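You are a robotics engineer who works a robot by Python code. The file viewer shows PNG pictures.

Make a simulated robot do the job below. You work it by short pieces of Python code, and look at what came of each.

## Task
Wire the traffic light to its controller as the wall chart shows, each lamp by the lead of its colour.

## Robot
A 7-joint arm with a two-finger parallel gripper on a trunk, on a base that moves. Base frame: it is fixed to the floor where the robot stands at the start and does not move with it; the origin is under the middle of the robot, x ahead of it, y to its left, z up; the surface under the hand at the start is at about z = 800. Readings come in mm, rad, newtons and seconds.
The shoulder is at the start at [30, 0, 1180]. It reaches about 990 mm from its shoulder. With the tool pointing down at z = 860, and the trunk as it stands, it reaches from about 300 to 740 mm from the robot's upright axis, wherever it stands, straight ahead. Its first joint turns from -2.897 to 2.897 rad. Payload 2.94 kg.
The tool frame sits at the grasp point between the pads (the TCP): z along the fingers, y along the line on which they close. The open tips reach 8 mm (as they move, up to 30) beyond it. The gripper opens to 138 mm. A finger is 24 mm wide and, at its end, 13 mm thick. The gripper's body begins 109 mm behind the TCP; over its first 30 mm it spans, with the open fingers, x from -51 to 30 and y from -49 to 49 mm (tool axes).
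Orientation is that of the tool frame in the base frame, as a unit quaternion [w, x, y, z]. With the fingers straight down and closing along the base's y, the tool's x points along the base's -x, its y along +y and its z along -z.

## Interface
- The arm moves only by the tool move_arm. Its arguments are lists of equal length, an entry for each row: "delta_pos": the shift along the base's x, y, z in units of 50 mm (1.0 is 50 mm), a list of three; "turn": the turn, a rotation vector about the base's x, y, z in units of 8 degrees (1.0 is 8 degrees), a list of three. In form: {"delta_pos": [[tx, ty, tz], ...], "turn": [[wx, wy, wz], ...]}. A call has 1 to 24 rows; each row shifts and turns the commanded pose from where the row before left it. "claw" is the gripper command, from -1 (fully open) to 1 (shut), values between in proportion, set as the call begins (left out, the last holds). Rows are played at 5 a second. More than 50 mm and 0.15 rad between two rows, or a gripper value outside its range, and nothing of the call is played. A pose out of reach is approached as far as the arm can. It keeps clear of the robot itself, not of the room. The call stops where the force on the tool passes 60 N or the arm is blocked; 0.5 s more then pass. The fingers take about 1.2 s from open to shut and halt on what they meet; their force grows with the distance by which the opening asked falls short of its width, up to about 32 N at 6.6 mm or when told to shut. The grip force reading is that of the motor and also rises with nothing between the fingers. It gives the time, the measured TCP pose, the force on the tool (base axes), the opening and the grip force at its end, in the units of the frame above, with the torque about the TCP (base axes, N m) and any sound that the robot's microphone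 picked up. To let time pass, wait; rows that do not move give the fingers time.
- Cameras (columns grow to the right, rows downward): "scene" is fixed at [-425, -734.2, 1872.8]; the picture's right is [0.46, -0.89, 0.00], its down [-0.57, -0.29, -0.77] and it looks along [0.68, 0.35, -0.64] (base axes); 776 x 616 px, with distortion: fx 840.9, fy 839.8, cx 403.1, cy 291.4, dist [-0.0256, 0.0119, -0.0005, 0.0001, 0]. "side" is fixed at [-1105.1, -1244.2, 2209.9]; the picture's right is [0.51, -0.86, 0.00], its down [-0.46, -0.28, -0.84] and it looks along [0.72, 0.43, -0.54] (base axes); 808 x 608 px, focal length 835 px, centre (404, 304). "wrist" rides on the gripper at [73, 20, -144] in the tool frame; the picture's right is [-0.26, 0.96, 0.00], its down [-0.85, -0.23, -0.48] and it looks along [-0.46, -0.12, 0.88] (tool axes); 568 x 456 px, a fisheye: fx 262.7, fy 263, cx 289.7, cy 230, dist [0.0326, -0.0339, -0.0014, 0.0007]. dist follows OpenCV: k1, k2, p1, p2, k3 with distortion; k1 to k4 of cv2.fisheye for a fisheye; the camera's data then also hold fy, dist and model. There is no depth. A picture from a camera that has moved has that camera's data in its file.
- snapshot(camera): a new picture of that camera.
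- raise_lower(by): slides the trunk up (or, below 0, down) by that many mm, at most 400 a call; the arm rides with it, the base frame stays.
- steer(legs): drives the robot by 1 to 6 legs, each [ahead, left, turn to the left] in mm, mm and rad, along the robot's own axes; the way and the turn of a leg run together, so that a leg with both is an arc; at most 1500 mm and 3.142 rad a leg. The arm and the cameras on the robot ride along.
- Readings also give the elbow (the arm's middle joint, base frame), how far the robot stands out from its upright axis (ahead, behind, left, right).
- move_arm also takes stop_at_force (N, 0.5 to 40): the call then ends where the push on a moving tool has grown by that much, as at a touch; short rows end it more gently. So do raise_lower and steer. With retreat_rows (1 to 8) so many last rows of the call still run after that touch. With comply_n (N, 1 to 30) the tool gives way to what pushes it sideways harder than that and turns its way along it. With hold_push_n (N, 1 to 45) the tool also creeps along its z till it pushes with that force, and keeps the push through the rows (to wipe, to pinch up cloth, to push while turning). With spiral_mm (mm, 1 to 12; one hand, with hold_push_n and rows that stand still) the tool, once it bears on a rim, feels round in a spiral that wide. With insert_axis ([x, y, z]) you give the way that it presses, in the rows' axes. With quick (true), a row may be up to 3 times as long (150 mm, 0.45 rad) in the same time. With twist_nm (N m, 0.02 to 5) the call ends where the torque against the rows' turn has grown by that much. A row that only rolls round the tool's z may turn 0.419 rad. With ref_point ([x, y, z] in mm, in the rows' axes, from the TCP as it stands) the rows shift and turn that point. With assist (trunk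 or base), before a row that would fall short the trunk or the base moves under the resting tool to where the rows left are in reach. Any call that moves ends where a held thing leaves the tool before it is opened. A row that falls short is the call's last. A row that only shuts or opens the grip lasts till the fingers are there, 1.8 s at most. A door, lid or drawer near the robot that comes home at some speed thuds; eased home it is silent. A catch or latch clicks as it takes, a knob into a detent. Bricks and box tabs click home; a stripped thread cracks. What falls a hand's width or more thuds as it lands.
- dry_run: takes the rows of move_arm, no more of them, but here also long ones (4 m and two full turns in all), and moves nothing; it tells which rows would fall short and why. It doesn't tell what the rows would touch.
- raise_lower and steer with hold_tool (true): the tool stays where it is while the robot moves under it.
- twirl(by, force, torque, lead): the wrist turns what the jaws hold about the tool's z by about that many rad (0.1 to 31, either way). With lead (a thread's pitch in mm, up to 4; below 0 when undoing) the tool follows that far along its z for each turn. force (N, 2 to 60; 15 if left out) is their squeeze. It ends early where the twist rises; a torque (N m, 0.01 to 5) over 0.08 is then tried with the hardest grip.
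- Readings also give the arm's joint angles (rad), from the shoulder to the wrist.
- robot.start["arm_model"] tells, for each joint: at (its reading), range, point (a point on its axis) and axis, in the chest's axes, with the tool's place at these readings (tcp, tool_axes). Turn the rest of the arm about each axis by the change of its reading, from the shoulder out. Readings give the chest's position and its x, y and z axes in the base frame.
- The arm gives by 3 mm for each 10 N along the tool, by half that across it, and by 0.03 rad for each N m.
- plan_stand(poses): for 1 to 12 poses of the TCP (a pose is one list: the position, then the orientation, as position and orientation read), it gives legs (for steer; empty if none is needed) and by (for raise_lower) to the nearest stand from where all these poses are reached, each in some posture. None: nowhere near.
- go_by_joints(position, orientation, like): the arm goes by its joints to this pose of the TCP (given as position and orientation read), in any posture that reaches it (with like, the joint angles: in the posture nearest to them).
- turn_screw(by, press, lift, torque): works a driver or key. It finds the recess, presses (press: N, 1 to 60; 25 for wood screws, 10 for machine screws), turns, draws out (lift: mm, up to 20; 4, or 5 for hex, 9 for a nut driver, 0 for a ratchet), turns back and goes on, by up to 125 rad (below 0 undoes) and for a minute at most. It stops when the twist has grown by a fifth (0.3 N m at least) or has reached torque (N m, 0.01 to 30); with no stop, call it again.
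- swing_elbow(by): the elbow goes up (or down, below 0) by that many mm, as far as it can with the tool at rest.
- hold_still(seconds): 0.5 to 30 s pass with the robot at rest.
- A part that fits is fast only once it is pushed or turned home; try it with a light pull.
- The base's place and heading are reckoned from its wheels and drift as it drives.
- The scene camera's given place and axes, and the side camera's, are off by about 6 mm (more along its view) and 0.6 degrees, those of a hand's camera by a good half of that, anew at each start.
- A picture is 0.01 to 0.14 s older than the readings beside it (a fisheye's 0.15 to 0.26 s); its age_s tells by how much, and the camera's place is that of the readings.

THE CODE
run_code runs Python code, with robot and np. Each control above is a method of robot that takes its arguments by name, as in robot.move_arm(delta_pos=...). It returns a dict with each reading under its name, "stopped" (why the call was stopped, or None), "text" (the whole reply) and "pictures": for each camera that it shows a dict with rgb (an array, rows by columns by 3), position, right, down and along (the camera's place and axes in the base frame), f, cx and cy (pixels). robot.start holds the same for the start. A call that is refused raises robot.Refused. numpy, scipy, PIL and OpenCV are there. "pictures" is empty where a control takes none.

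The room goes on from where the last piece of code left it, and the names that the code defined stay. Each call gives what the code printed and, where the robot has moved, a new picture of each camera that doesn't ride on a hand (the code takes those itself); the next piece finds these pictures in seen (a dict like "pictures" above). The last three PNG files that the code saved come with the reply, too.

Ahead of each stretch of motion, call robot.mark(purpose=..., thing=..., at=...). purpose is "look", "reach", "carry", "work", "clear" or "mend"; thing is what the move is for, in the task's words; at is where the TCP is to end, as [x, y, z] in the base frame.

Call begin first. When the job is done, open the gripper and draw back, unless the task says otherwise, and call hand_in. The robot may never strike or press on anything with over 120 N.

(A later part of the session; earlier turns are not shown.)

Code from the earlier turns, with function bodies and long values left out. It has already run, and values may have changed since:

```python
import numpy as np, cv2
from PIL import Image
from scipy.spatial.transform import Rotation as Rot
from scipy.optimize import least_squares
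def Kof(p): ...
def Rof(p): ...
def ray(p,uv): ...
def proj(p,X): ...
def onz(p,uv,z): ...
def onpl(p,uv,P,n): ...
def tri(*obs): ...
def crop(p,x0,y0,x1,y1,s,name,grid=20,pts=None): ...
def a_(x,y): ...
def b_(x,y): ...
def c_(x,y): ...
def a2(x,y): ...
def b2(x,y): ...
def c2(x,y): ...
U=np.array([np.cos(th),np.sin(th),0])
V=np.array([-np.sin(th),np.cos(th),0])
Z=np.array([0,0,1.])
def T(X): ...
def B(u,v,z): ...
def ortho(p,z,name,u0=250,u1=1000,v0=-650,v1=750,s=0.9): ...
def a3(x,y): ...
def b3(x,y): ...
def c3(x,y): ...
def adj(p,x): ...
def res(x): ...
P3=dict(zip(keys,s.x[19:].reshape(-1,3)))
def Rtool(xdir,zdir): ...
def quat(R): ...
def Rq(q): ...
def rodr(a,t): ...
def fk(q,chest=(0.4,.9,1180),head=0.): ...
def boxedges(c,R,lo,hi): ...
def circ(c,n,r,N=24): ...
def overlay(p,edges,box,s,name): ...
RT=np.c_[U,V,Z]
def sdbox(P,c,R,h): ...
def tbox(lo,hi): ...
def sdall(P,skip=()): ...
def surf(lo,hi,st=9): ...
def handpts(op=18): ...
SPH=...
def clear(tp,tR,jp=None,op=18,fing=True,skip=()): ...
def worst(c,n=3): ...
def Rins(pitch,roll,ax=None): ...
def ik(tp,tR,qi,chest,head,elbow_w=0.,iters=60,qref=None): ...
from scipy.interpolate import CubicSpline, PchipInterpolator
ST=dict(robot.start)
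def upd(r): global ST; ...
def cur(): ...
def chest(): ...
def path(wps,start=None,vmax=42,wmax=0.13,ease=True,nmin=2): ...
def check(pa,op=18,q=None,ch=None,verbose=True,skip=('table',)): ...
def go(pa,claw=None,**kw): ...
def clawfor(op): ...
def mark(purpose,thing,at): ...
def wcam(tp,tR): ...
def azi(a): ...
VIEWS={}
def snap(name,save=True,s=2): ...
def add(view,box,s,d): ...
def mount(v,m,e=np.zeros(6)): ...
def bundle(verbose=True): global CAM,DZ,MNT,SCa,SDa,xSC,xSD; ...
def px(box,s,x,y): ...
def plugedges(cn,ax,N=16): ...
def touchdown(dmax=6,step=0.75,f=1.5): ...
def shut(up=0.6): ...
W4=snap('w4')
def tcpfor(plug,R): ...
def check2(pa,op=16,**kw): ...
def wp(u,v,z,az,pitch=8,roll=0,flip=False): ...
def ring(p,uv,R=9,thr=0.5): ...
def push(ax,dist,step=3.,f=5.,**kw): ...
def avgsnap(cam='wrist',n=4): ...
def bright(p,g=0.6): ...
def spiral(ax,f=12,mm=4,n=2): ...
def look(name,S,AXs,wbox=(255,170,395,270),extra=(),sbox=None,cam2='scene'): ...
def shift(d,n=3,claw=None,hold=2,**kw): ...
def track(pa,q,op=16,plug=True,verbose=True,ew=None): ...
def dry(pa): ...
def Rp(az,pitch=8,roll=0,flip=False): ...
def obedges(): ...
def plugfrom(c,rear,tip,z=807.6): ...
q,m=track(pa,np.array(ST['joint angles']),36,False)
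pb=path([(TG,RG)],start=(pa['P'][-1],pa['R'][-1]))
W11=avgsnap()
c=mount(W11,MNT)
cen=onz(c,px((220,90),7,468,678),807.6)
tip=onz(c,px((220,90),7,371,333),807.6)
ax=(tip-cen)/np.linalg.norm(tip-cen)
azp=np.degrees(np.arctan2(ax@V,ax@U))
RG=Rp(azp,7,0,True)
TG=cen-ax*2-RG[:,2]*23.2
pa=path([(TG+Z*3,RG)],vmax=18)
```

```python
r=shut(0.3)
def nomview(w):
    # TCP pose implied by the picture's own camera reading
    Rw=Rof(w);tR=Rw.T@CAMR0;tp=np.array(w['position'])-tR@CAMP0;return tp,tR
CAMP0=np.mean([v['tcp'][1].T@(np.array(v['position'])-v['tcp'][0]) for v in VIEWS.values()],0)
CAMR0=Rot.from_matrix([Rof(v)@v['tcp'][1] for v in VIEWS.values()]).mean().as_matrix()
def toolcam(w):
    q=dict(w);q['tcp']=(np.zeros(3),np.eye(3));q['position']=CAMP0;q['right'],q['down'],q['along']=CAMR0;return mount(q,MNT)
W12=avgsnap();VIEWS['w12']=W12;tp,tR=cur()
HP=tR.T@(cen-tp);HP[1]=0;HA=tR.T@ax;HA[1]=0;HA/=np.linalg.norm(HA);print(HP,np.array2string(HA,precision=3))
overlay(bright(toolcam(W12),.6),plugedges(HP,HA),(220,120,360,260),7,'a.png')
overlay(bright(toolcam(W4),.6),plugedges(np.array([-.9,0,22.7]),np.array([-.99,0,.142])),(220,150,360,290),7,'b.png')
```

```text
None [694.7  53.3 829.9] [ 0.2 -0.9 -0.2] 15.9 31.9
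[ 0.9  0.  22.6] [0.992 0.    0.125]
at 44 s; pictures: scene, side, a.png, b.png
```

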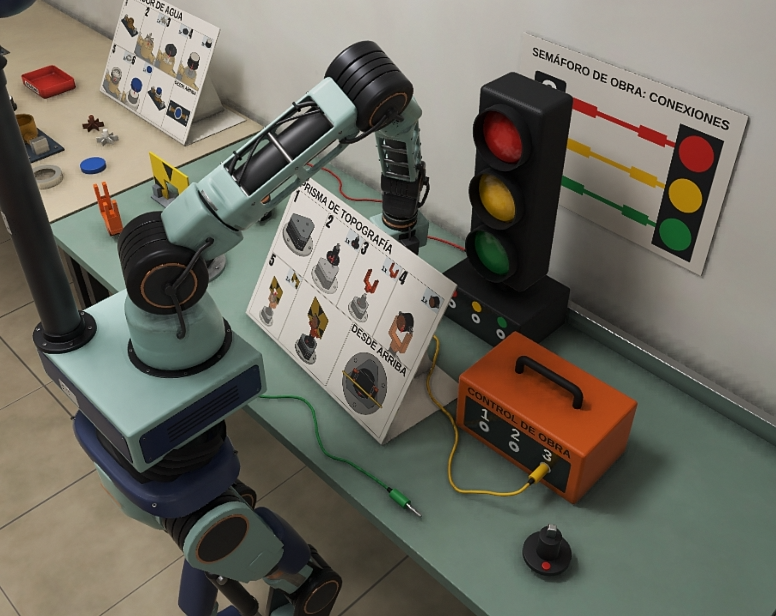

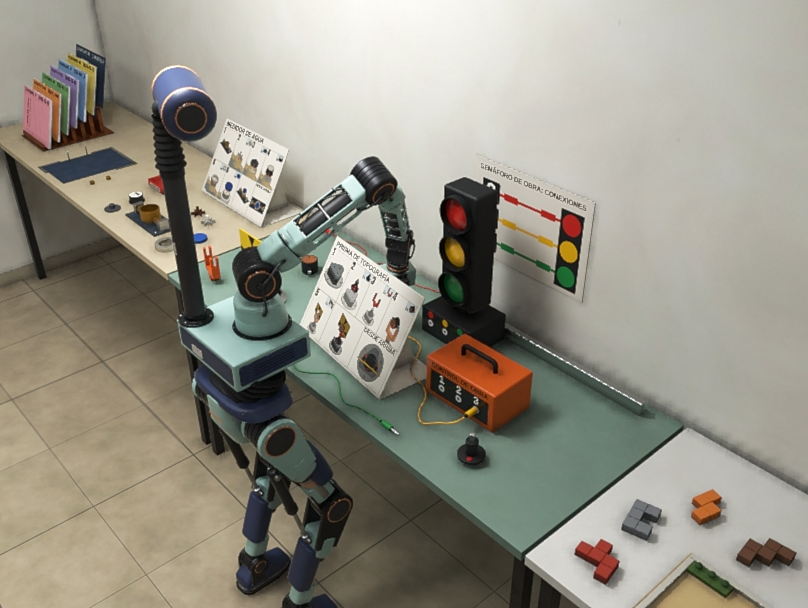

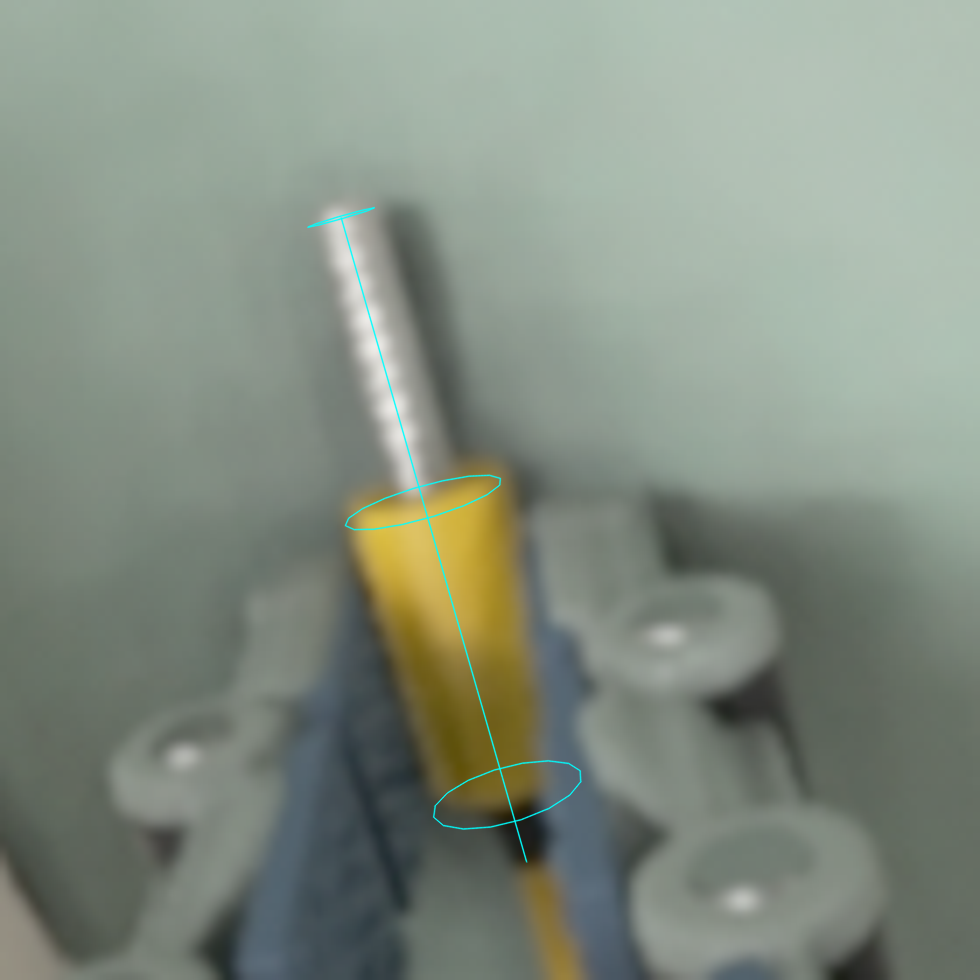

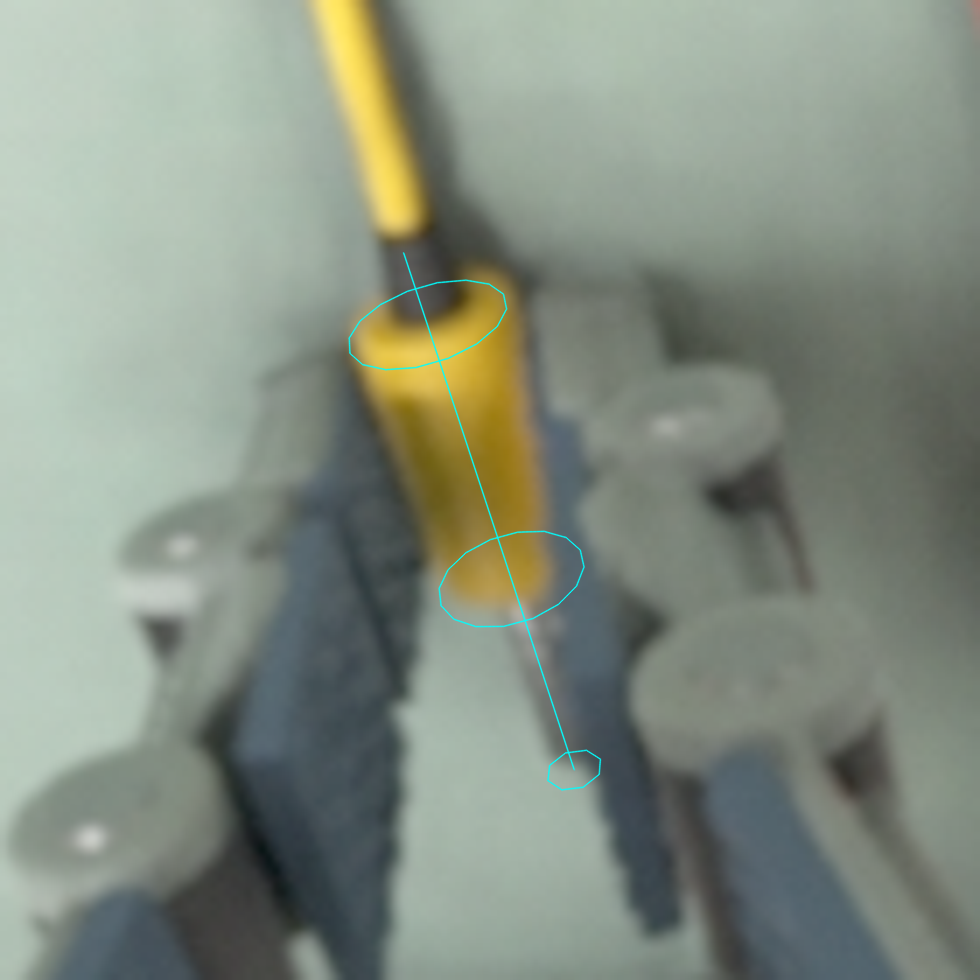

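```python
import time
HP=HP+np.array([1.0,0,0])
def hullpts(lo,hi,st):
    return surf(lo,hi,st)
def fastpts(op,plug):
    h=op/2
    f=np.r_[surf((-12,h,-5),(12,h+14,29),20),surf((-17,h,-60),(17,h+24,-5),20),surf((-14,10,-109),(14,max(h+18,36),-60),26)]
    P=np.r_[surf((-29,-49,-172),(30,49,-109),16),surf((-51,-24,-170),(-29,24,-116),16),f,f*[1,-1,1],SPH[:,:3]];r=np.r_[np.zeros(len(P)-len(SPH)),SPH[:,3]]
    if plug: P=np.r_[P,[HP+HA*s for s in (-26,-12,0,12,25,35,43)]];r=np.r_[r,[5,8,8,8,3,3,3]]
    return P,r
def optpath(x0,vias,x1,flip,op=16,plug=True,want=28,N=26,ref=None,arm=False,maxit=40,skip=('table','prism','tri')):
    ref=HP if ref is None else ref
    P,rad=fastpts(op,plug);sc_=np.array([1,1,1,3.,4.,4.])
    def poses(X,n=N):
        K=np.r_[[x0],X.reshape(-1,6),[x1]];f=CubicSpline(np.arange(len(K)),K,bc_type='natural');S=f(np.linspace(0,len(K)-1,n))
        Rs=np.array([Rp(s[3],s[4],s[5],flip) for s in S]);Ps=S[:,:3]@RT.T-Rs@ref
        return S,Ps,Rs
    def cl(Ps,Rs):
        W=(Ps[:,None]+P@Rs.transpose(0,2,1)).reshape(-1,3);d=sdall(W,skip)
        return np.array([(v.reshape(len(Ps),-1)-rad).min(1) for v in d.values()]),W.reshape(len(Ps),-1,3)[:,:,2].min(1)
    S,Ps,Rs=poses(np.array(vias,float).ravel());c,zl=cl(Ps,Rs)
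    t=np.linspace(0,1,N)
    W_=np.minimum(want,np.minimum(c[:,:1]+t*150,c[:,-1:]+(1-t)*120));Zw=np.minimum(825,np.minimum(zl[0]+t*250,zl[-1]+(1-t)*100))
    def res(X):
        S,Ps,Rs=poses(X);c,zl=cl(Ps,Rs)
        return np.r_[(np.diff(S,axis=0)*sc_).ravel()*.12,(np.diff(S,2,axis=0)*sc_).ravel()*.35,np.maximum(W_-c,0).ravel(),np.maximum(Zw-zl,0)]
    s=least_squares(res,np.array(vias,float).ravel(),diff_step=None,max_nfev=maxit,x_scale=10.)
    S,Ps,Rs=poses(s.x,40);print('cost',s.cost,'vias',s.x.reshape(-1,6).round().tolist())
    return list(zip(Ps[1:],Rs[1:])),s.x.reshape(-1,6)
AXL=azi(-2.0)
SY=P3['sY'].copy();SG=P3['sG'].copy();SR=P3['sR'].copy()
pit=np.degrees(np.arcsin(HA[2]));tp,tR=cur()
for roll in (-24,-27,-30,-33):
    R=Rp(-2,pit,roll,True);print(roll,[worst(clear(SY-AXL*b-R@HP,R,op=o,fing=False),3) for b,o in((56,16),(16,16))])
```

```text
-24 [[('cam-visor', 28), ('cam-col', 29), ('wrist-card', 30)], [('cam-col', 7), ('body-visor', 21), ('cam-visor', 25)]]
-27 [[('body-ctl', 28), ('wrist-card', 33), ('cam-visor', 34)], [('cam-col', 16), ('body-visor', 21), ('body-ctl', 27)]]
-30 [[('body-ctl', 21), ('wrist-card', 38), ('body-card', 39)], [('body-ctl', 19), ('body-visor', 21), ('cam-col', 24)]]
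-33 [[('body-ctl', 13), ('body-handle', 40), ('body-card', 41)], [('body-ctl', 12), ('body-visor', 22), ('cam-col', 31)]]
at 44 s; pictures: none, as the robot has not moved
```

```python
t0=time.time()
ROLL=-29
pc0=T(tp+tR@HP);x0=np.r_[pc0,azp,pit,0]
end=T(SY-AXL*(46+14));x1=np.r_[end+[0,0,1.5],-2,pit,ROLL]
wps,vv=optpath(x0,[(680,20,870,78,5,0),(660,-70,885,82,3,-3),(645,-150,890,60,3,-15),(640,-160,870,20,5,-26)],x1,True,want=30)
print(time.time()-t0)
pa=path(wps,vmax=28,wmax=.11);q,m=track(pa,np.array(ST['joint angles']));print(m);dry(pa)
```

```text
cost 100.49103178646058 vias [[677.0, 16.0, 851.0, 72.0, 20.0, -1.0], [654.0, -64.0, 857.0, 71.0, 32.0, -6.0], [645.0, -134.0, 874.0, 57.0, 34.0, -17.0], [643.0, -152.0, 888.0, 35.0, 19.0, -28.0]]
13.723035335540771
0 [695.  53. 830.] [('fing-cardfoot', 30), ('fing-gusset', 42), ('plug-cardfoot', 44)] q [ 0.41  0.93  0.56  1.85 -0.67  0.51  2.39] 
1 [691.  45. 841.] [('fing-cardfoot', 28), ('fing-gusset', 42), ('plug-cardfoot', 43)] q [ 0.49  0.91  0.61  1.89 -0.65  0.5   2.34] 
2 [683.  28. 860.] [('fing-cardfoot', 33), ('fing-base', 37), ('wrist-visor', 39)] q [ 0.67  0.91  0.71  1.94 -0.6   0.49  2.21] 
3 [675.   6. 872.] [('fing-base', 29), ('body-visor', 34), ('body-card', 35)] q [ 0.84  0.94  0.81  1.95 -0.56  0.53  2.07] 
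4 [667. -19. 876.] [('fing-base', 29), ('body-card', 30), ('body-visor', 32)] q [ 0.99  1.    0.88  1.93 -0.53  0.58  1.94] 
5 [659. -44. 876.] [('body-card', 30), ('fing-base', 30), ('body-visor', 31)] q [ 1.09  1.07  0.92  1.9  -0.51  0.66  1.84] 
6 [653. -70. 875.] [('cam-visor', 29), ('body-card', 30), ('wrist-card', 31)] q [ 1.17  1.12  0.94  1.84 -0.48  0.74  1.76] 
7 [648. -96. 877.] [('fing-gusset', 30), ('wrist-card', 30), ('cam-visor', 30)] q [ 1.23  1.17  0.95  1.79 -0.44  0.81  1.73] 
8 [ 645. -121.  880.] [('cam-visor', 30), ('fing-gusset', 30), ('body-card', 31)] q [ 1.27  1.19  0.95  1.73 -0.4   0.88  1.73] 
9 [ 643. -140.  886.] [('body-card', 29), ('cam-visor', 30), ('body-ctl', 31)] q [ 1.29  1.18  0.94  1.69 -0.36  0.92  1.77] 
10 [ 641. -153.  893.] [('body-card', 30), ('cam-visor', 31), ('body-handle', 33)] q [ 1.28  1.16  0.92  1.66 -0.32  0.96  1.85] 
11 [ 640. -161.  900.] [('fing-ctl', 30), ('cam-visor', 30), ('body-card', 33)] q [ 1.26  1.13  0.89  1.63 -0.3   1.    1.93] 
12 [ 640. -165.  906.] [('cam-visor', 30), ('fing-ctl', 30), ('body-card', 32)] q [ 1.23  1.1   0.86  1.61 -0.28  1.03  2.02] 
13 [ 641. -166.  908.] [('body-card', 30), ('cam-visor', 30), ('fing-ctl', 31)] q [ 1.19  1.08  0.83  1.6  -0.26  1.04  2.11] 
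14 [ 642. -164.  906.] [('body-card', 29), ('cam-col', 30), ('fing-ctl', 30)] q [ 1.17  1.06  0.8   1.6  -0.24  1.03  2.21] 
15 [ 644. -161.  900.] [('body-card', 30), ('fing-ctl', 30), ('cam-col', 31)] q [ 1.15  1.05  0.78  1.62 -0.22  0.99  2.29] 
16 [ 646. -157.  892.] [('plug-base', 28), ('fing-ctl', 30), ('body-card', 30)] q [ 1.14  1.04  0.75  1.65 -0.19  0.93  2.38] 
17 [ 649. -152.  883.] [('plug-base', 24), ('body-card', 30), ('fing-ctl', 31)] q [ 1.13  1.03  0.73  1.69 -0.17  0.86  2.46] 
18 [ 651. -147.  874.] [('plug-base', 20), ('body-ctl', 27), ('body-card', 30)] q [ 1.11  1.02  0.7   1.72 -0.15  0.79  2.54] 
19 [ 654. -143.  866.] [('plug-base', 17), ('body-ctl', 24), ('body-card', 32)] q [ 1.1   1.01  0.68  1.75 -0.12  0.73  2.61] 
20 [ 655. -141.  862.] [('plug-base', 16), ('body-ctl', 24), ('wrist-card', 32)] q [ 1.09  1.01  0.67  1.76 -0.11  0.7   2.64] 
15.690976985341536
every row is in reach
at 44 s; pictures: scene, side
```

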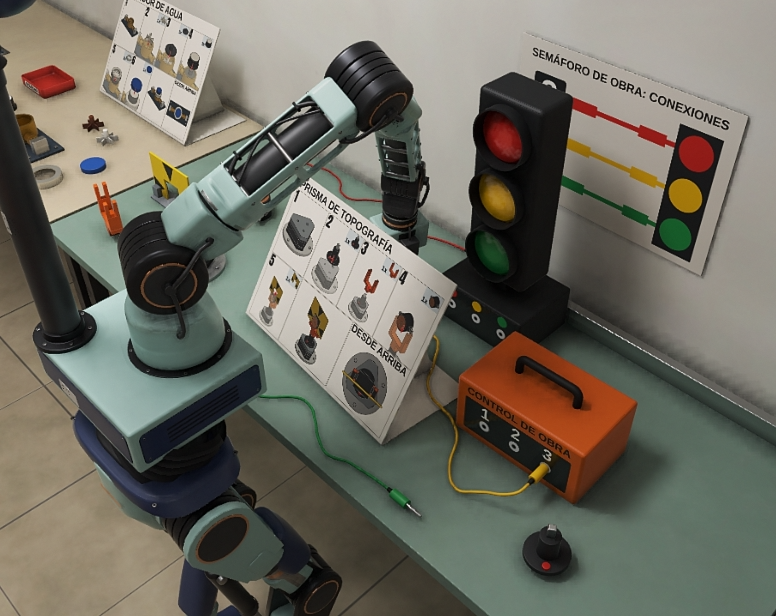

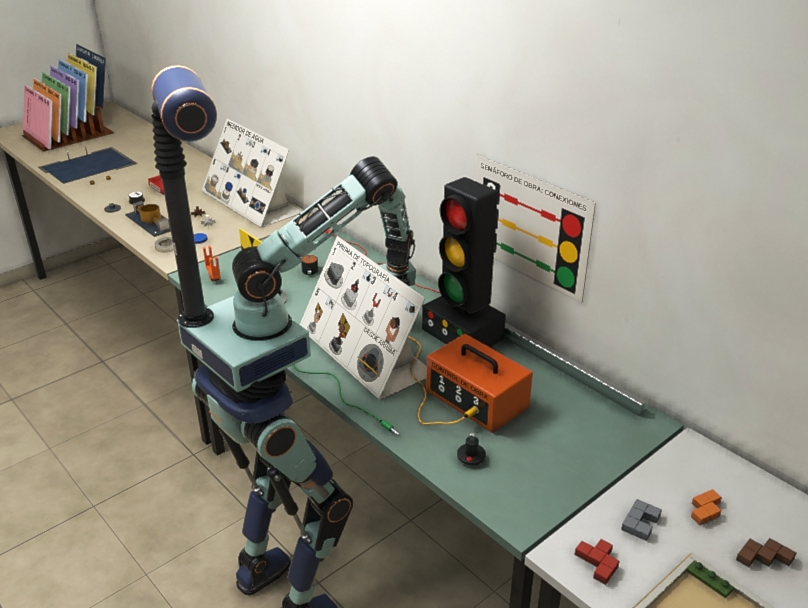

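```python
mark('carry','yellow lead',pa['P'][-1]);r=go(pa)
c,sc=look('w13',SY,AXL,wbox=(220,70,360,230),extra=(SG,SR))
Image.fromarray(bright(VIEWS['w13'],.7)['rgb']).resize((1136,912),Image.BICUBIC).save('c.png')
```

```text
stopped None | T [ 654.3 -140.3  863.1] err [-0.6  0.5  1. ] rot [-0.1  0.   0.1] F [ 0.1  0.2 -0.2] open 15.9 31.8 q [1.08, 1.004, 0.654, 1.756, -0.093, 0.702, 2.623] chest [180.7, -28.3, 1179.7]
["joints allow a turn about the tool's z of: [1.222, -6.283]"]
tip [ 704.3 -131.3  843.7] axis [99.9 -3.4  0. ] socket [ 719.9 -132.4  841.2]
at 49 s; pictures: scene, side, b.png, a.png, c.png
```

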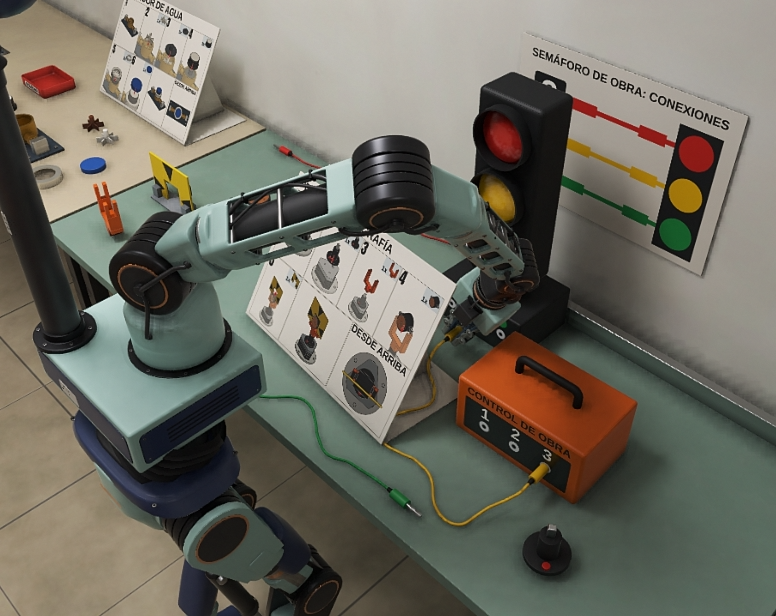

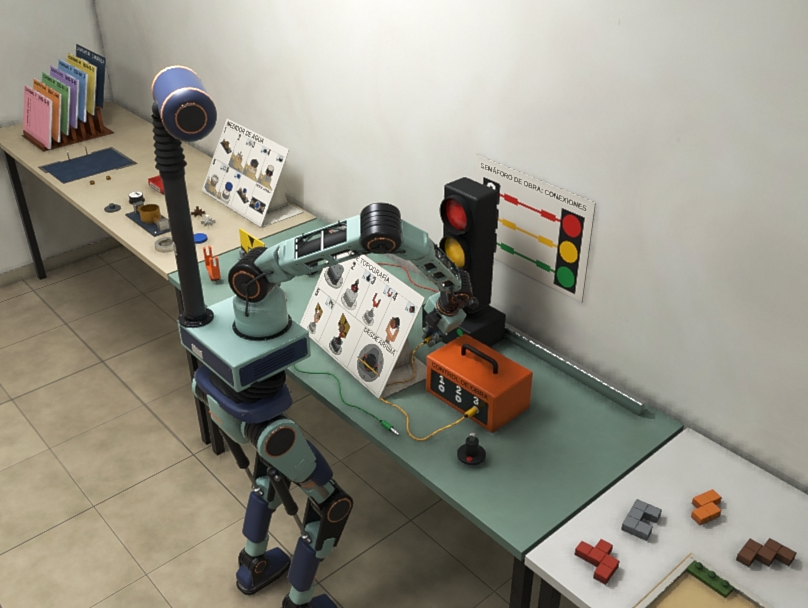

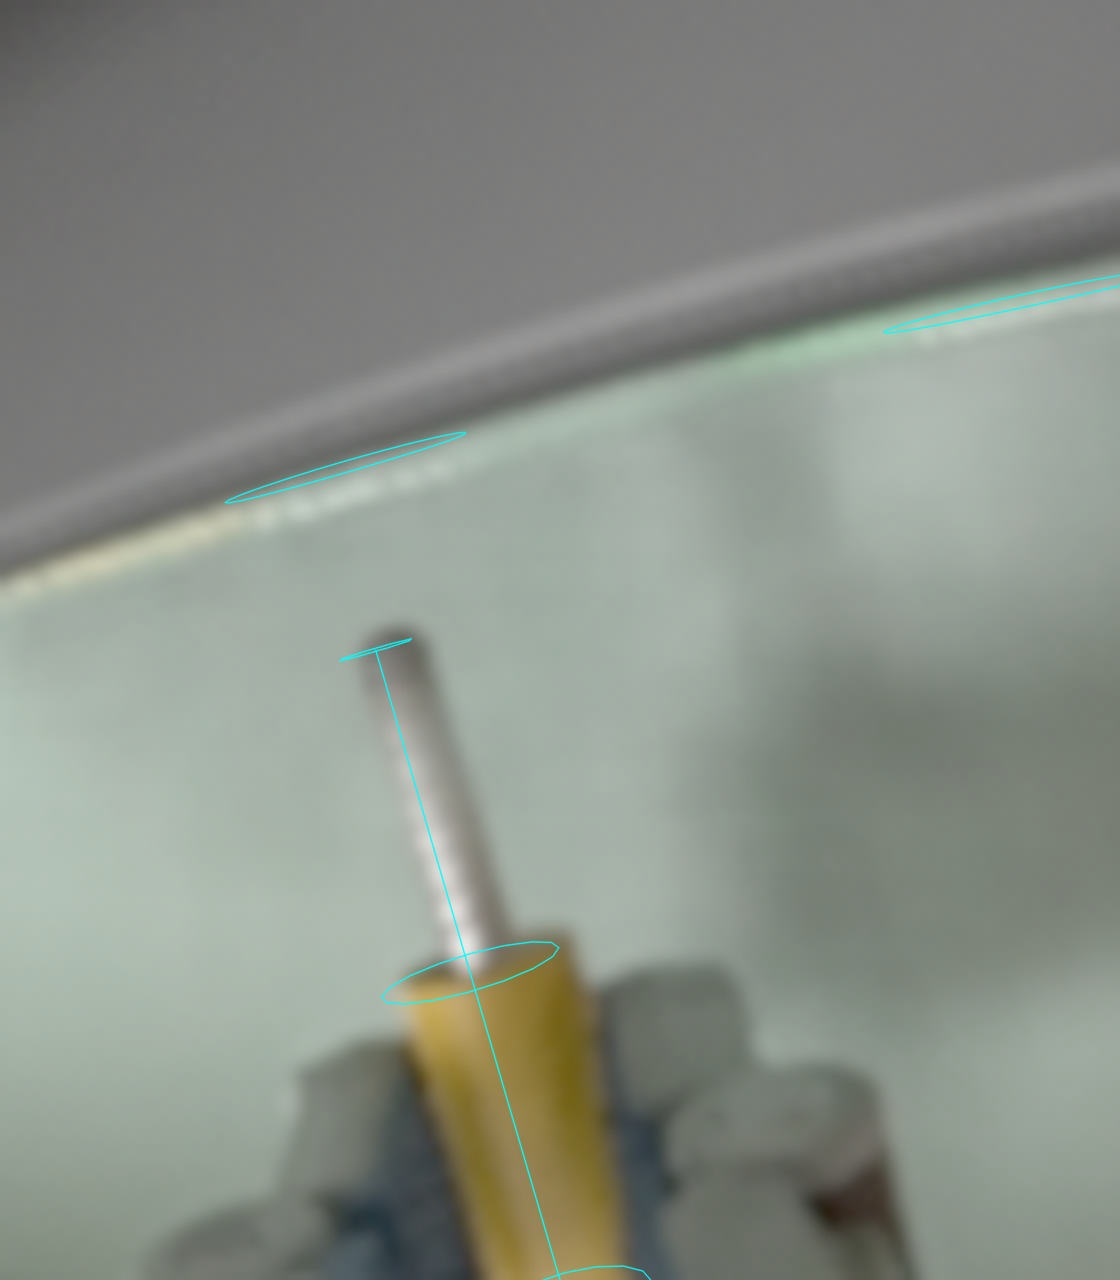

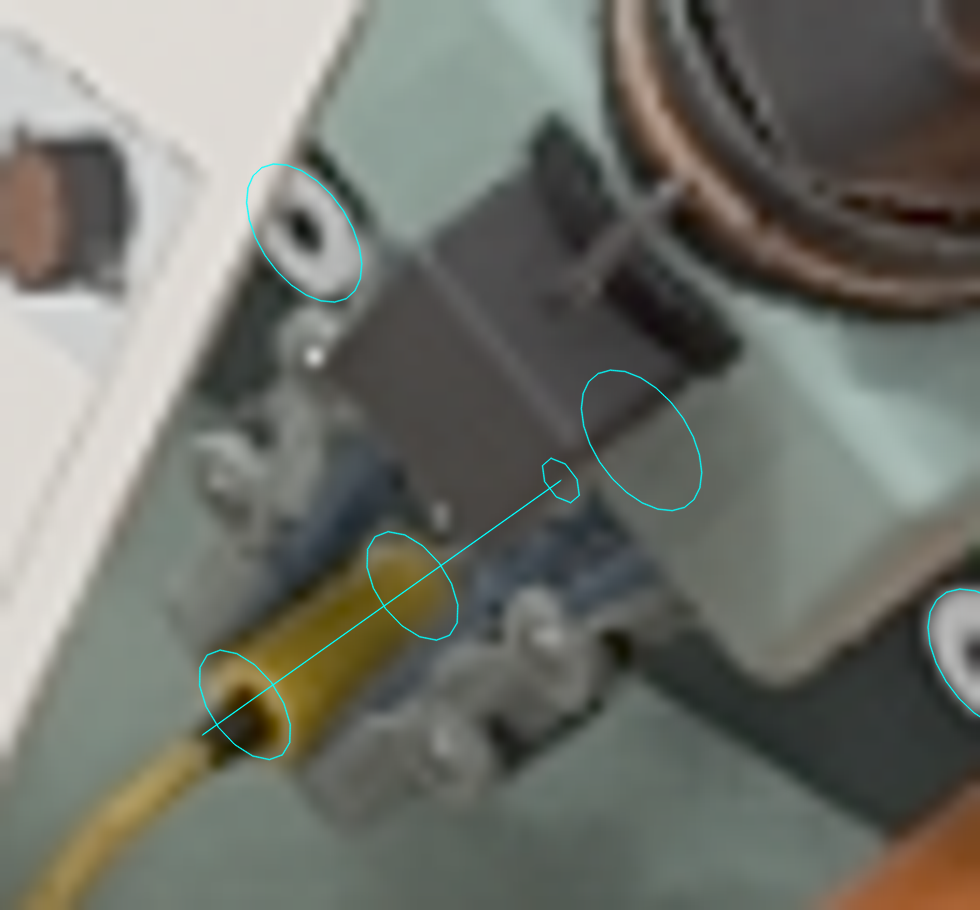

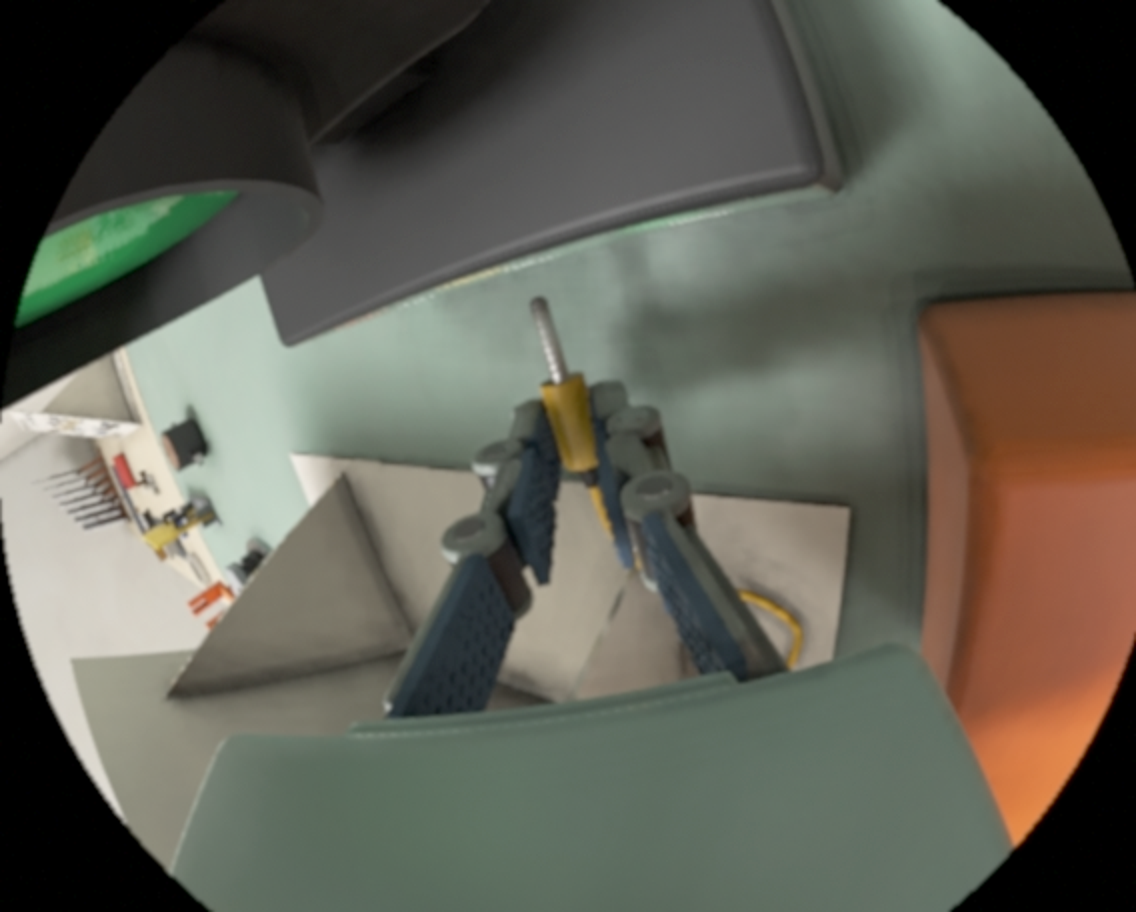

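```python
tp,tR=cur()
mark('work','yellow lead',tp+AXL*44)
d0=(AXL*7+tR[:,1]*1.3)/50;d=AXL*2.5/50
r=upd(robot.move_arm(delta_pos=[(d0/2).tolist()]*2+[d.tolist()]*9,turn=[[0,0,0]]*11,stop_at_force=4))
tp,tR=cur();print(r['stopped'],T(tp+tR@(HP+45*HA)),T(r['force']),r['torque'])
```

```text
stopped in row 7: the force on the tool changed by as much as was asked; the commanded pose now lies on the row's line, as far along as the tool got [ 718.9 -133.7  844.6] [-0.9  0.7  1.4] [0.01, -0.12, -0.01]
at 51 s; pictures: scene, side
```

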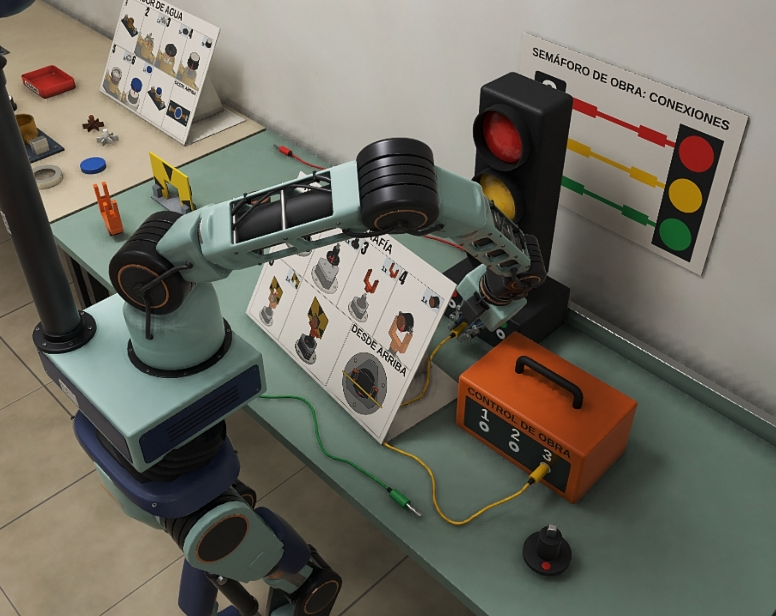

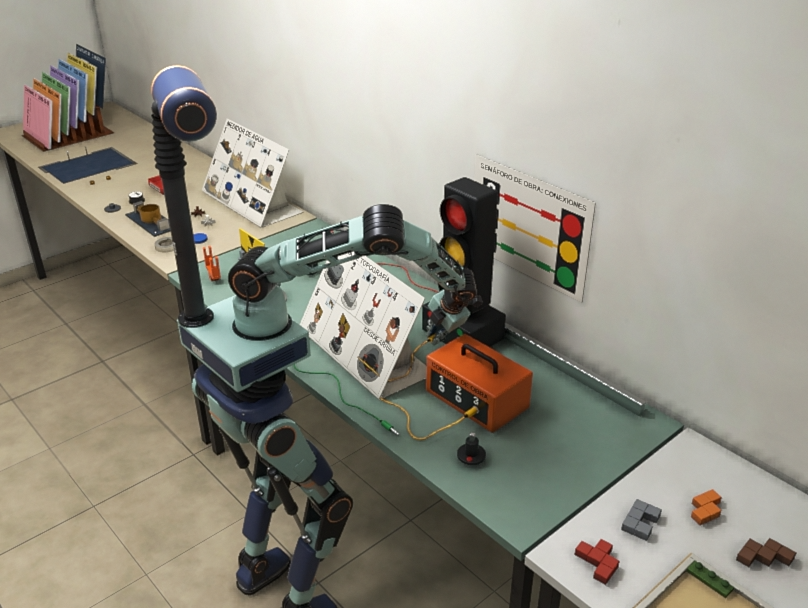

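```python
r=spiral(AXL,20,3)
c,sc=look('w14',SY,AXL,wbox=(220,110,360,250),extra=(SG,SR))
```

```text
['mean force: [-6.84, 1.37, 2.49]', "joints allow a turn about the tool's z of: [1.047, -6.283]", 'the tool went since the first touch: [17.5, -5.8, 2.4]', 'stopped in row 2: it sank and bears again, or is held from two sides; the commanded pose is now the measured one']
clock 53.9 tip [ 736.7 -133.8  844. ] F [-4.6 -0.2  2.1] Tq [-0.01, -0.13, -0.03] open 15.9
tip [ 736.7 -133.8  844. ] axis [99.9 -2.4 -3.7] socket [ 719.9 -132.4  841.2]
at 54 s; pictures: scene, side, b.png, a.png
```

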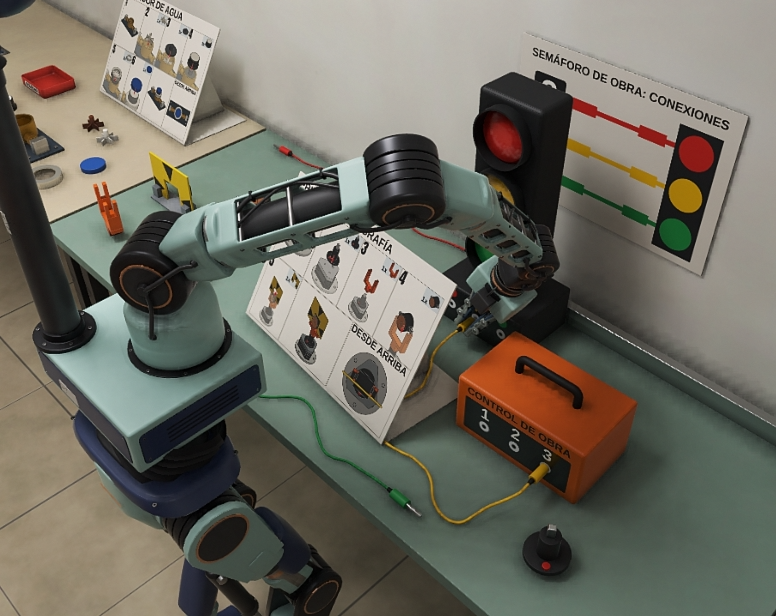

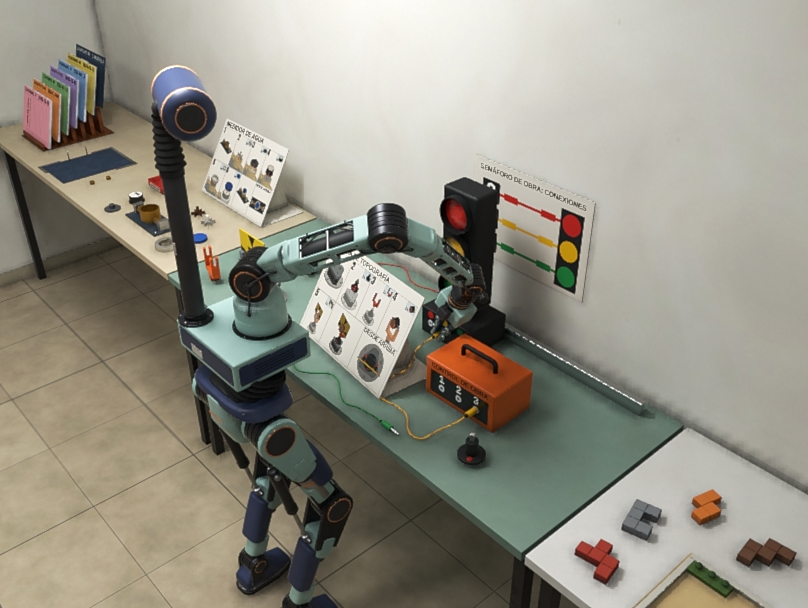

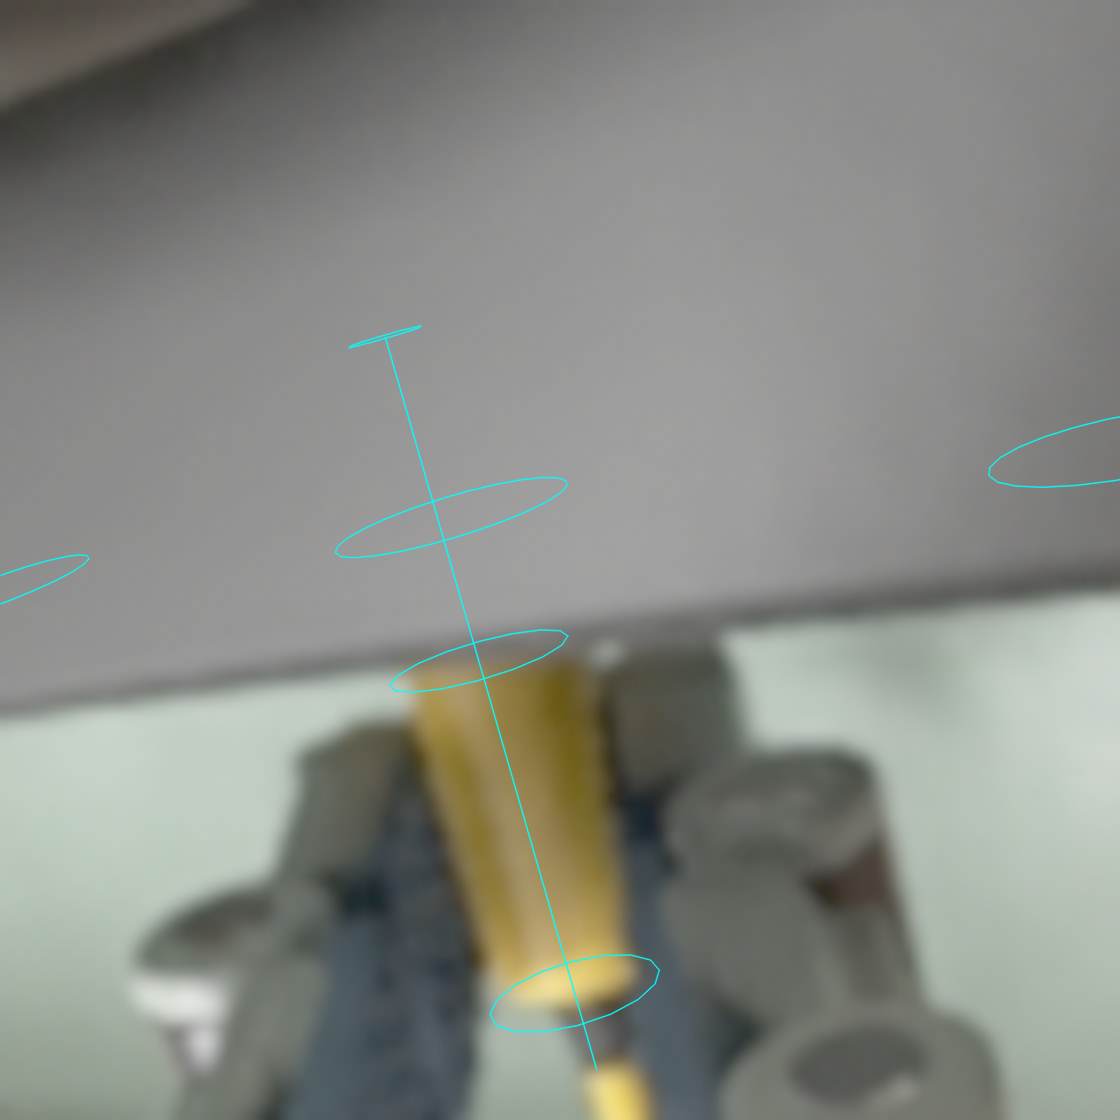

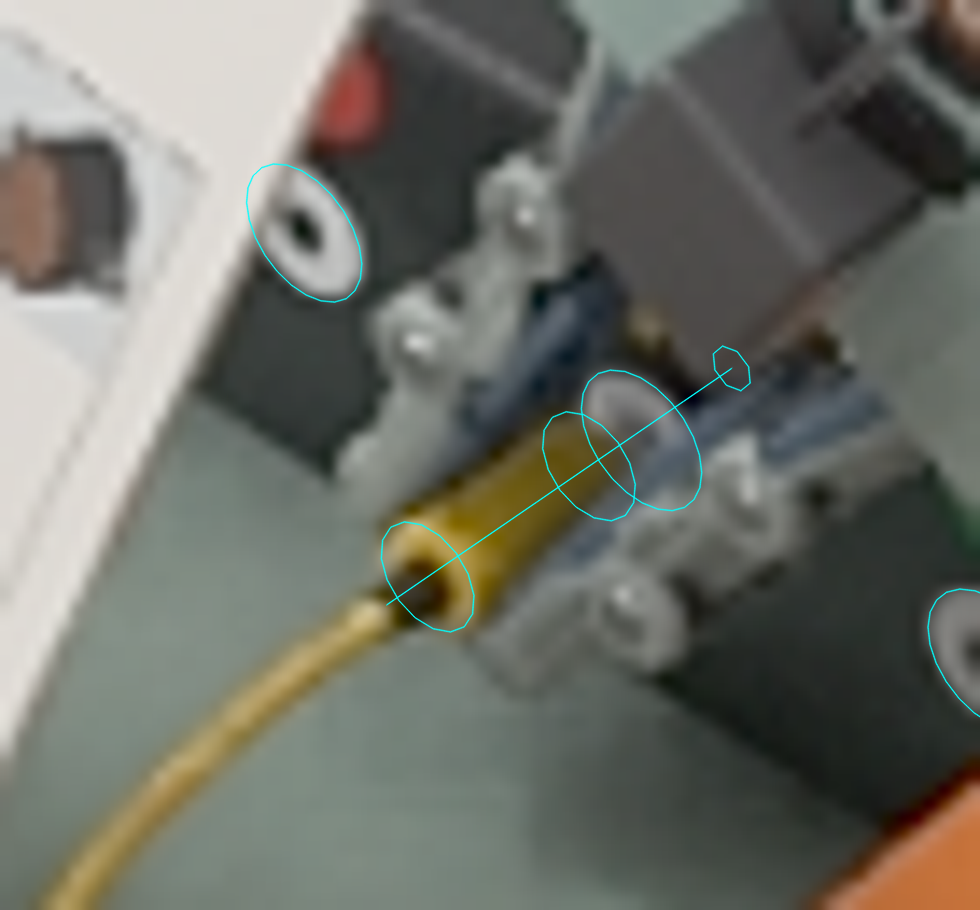

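```python
def home(Rt,ax,Pm,dist,f=22,up=1.0,step=1.6):
    tp,tR=cur();Rt=rodr(np.cross(Z,ax),np.radians(-up))@Rt;Rl=Rt@tR.T
    n=int(np.ceil(dist/step));k=min(4,n);rv=Rot.from_matrix(Rl).as_rotvec();dl=Pm+Rl@(tp-Pm)-tp
    dp=[((ax*dist/n+(dl/k if i<k else 0))/50).tolist() for i in range(n)];dr=[((rv/k if i<k else 0*rv)/np.radians(8)).tolist() for i in range(n)]
    r=upd(robot.move_arm(delta_pos=dp,turn=dr,stop_at_force=f));tp,tR=cur()
    print(r['stopped'],'| tip',T(tp+tR@(HP+HA*45)),'axis',T(tR@HA)*100,'F',T(r['force']),'Tq',r['torque'],[l for l in r['text'].split('\n') if l.startswith('heard')]);return r
RL=Rp(-2,pit,ROLL,True)
mark('work','yellow lead',cur()[0]+AXL*11)
r=home(RL,AXL,B(720,-133.4,844.6),21,f=19)
```

```text
stopped in row 14: the force on the tool changed by as much as was asked; the commanded pose now lies on the row's line, as far along as the tool got | tip [ 746.8 -133.5  844.7] axis [99.9 -3.3 -0.4] F [-3.9  0.5  2.6] Tq [-0.01, 0.01, 0.06] ['heard: snap']
at 57 s; pictures: scene, side
```

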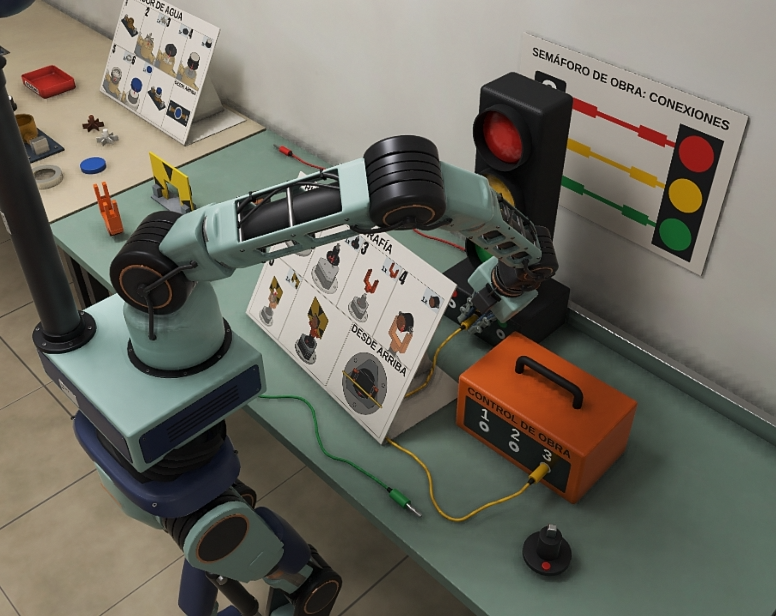

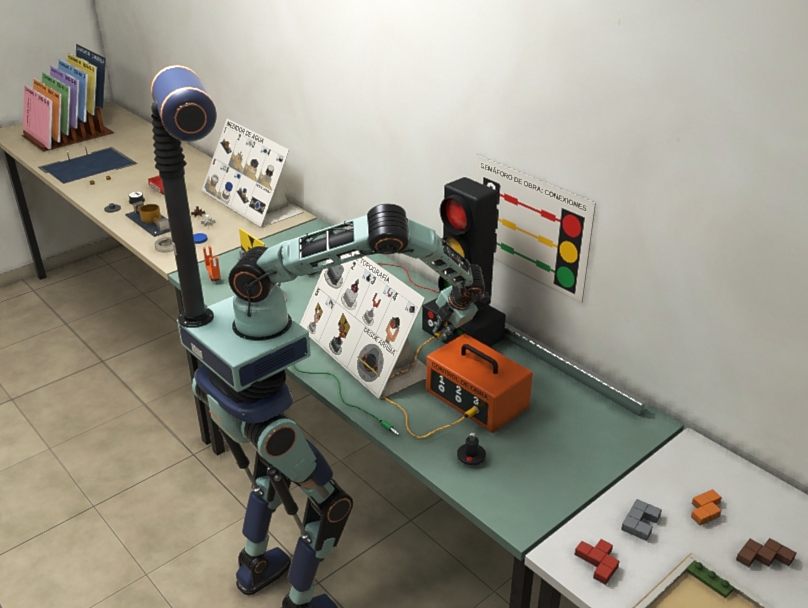

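```python
mark('work','yellow lead',cur()[0]-AXL*1)
r=shift(-AXL*5,2)
c,sc=look('w15',SY,AXL,wbox=(220,110,360,250),extra=(SG,SR))
rb=P3['rbody'];axR=azi(-92)
for pitch in (0,4):
  for roll in (-4,-6,-8,-10):
    R=Rp(-92,pitch,roll);p_=rb-axR*1-R[:,2]*25
    q,jp,e=ik(p_,R,[0.1,1.3,0.6,0.9,-0.8,1.1,2.1],*chest(),0,40)
    print(pitch,roll,T(R[:,2])*100,worst(clear(p_,R,jp,26,skip=('table',)),4),np.array2string(q,precision=2),round(e,1))
```

```text
None | tcp [ 696.4 -142.6  863.8] tip [ 746.7 -133.7  845. ] F [ 5.3  0.3 -0.7] ['mean force: [5.0, -0.9, 0.69]'] open 15.9
tip [ 746.7 -133.7  845. ] axis [99.9 -3.7  1.2] socket [ 719.9 -132.4  841.2]
0 -4 [  7.   -0.2 -99.8] [('body-wall', 7), ('fing-wall', 11), ('cam-wall', 15), ('fore-col', 18)] [ 0.22  1.36  0.67  0.84 -0.76  1.06  1.9 ] 0.0
0 -6 [ 10.4  -0.4 -99.5] [('body-wall', 12), ('fing-wall', 13), ('fore-col', 18), ('fore-visor', 18)] [ 0.24  1.32  0.66  0.93 -0.78  0.99  1.94] 0.0
0 -8 [ 13.9  -0.5 -99. ] [('fing-wall', 14), ('body-wall', 16), ('fore-visor', 18), ('fore-col', 18)] [ 0.26  1.29  0.65  1.   -0.8   0.92  1.98] 0.0
0 -10 [ 17.4  -0.6 -98.5] [('fing-wall', 15), ('fore-visor', 19), ('fore-col', 20), ('body-wall', 21)] [ 0.27  1.26  0.64  1.07 -0.82  0.85  2.01] 0.0
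4 -4 [  6.7  -7.2 -99.5] [('body-wall', 7), ('fing-wall', 11), ('cam-wall', 15), ('wrist-wall', 19)] [ 0.18  1.35  0.63  0.83 -0.79  1.08  1.95] 0.0
4 -6 [ 10.2  -7.3 -99.2] [('body-wall', 11), ('fing-wall', 12), ('cam-wall', 21), ('wrist-wall', 29)] [ 0.19  1.32  0.62  0.92 -0.81  1.01  1.99] 0.0
4 -8 [ 13.6  -7.5 -98.8] [('fing-wall', 14), ('body-wall', 16), ('cam-wall', 27), ('fore-visor', 34)] [ 0.21  1.28  0.61  0.99 -0.83  0.94  2.04] 0.0
4 -10 [ 17.1  -7.6 -98.2] [('fing-wall', 15), ('body-wall', 21), ('cam-wall', 33), ('fore-visor', 36)] [ 0.22  1.26  0.59  1.06 -0.85  0.88  2.08] 0.0
at 58 s; pictures: scene, side, b.png, a.png
```

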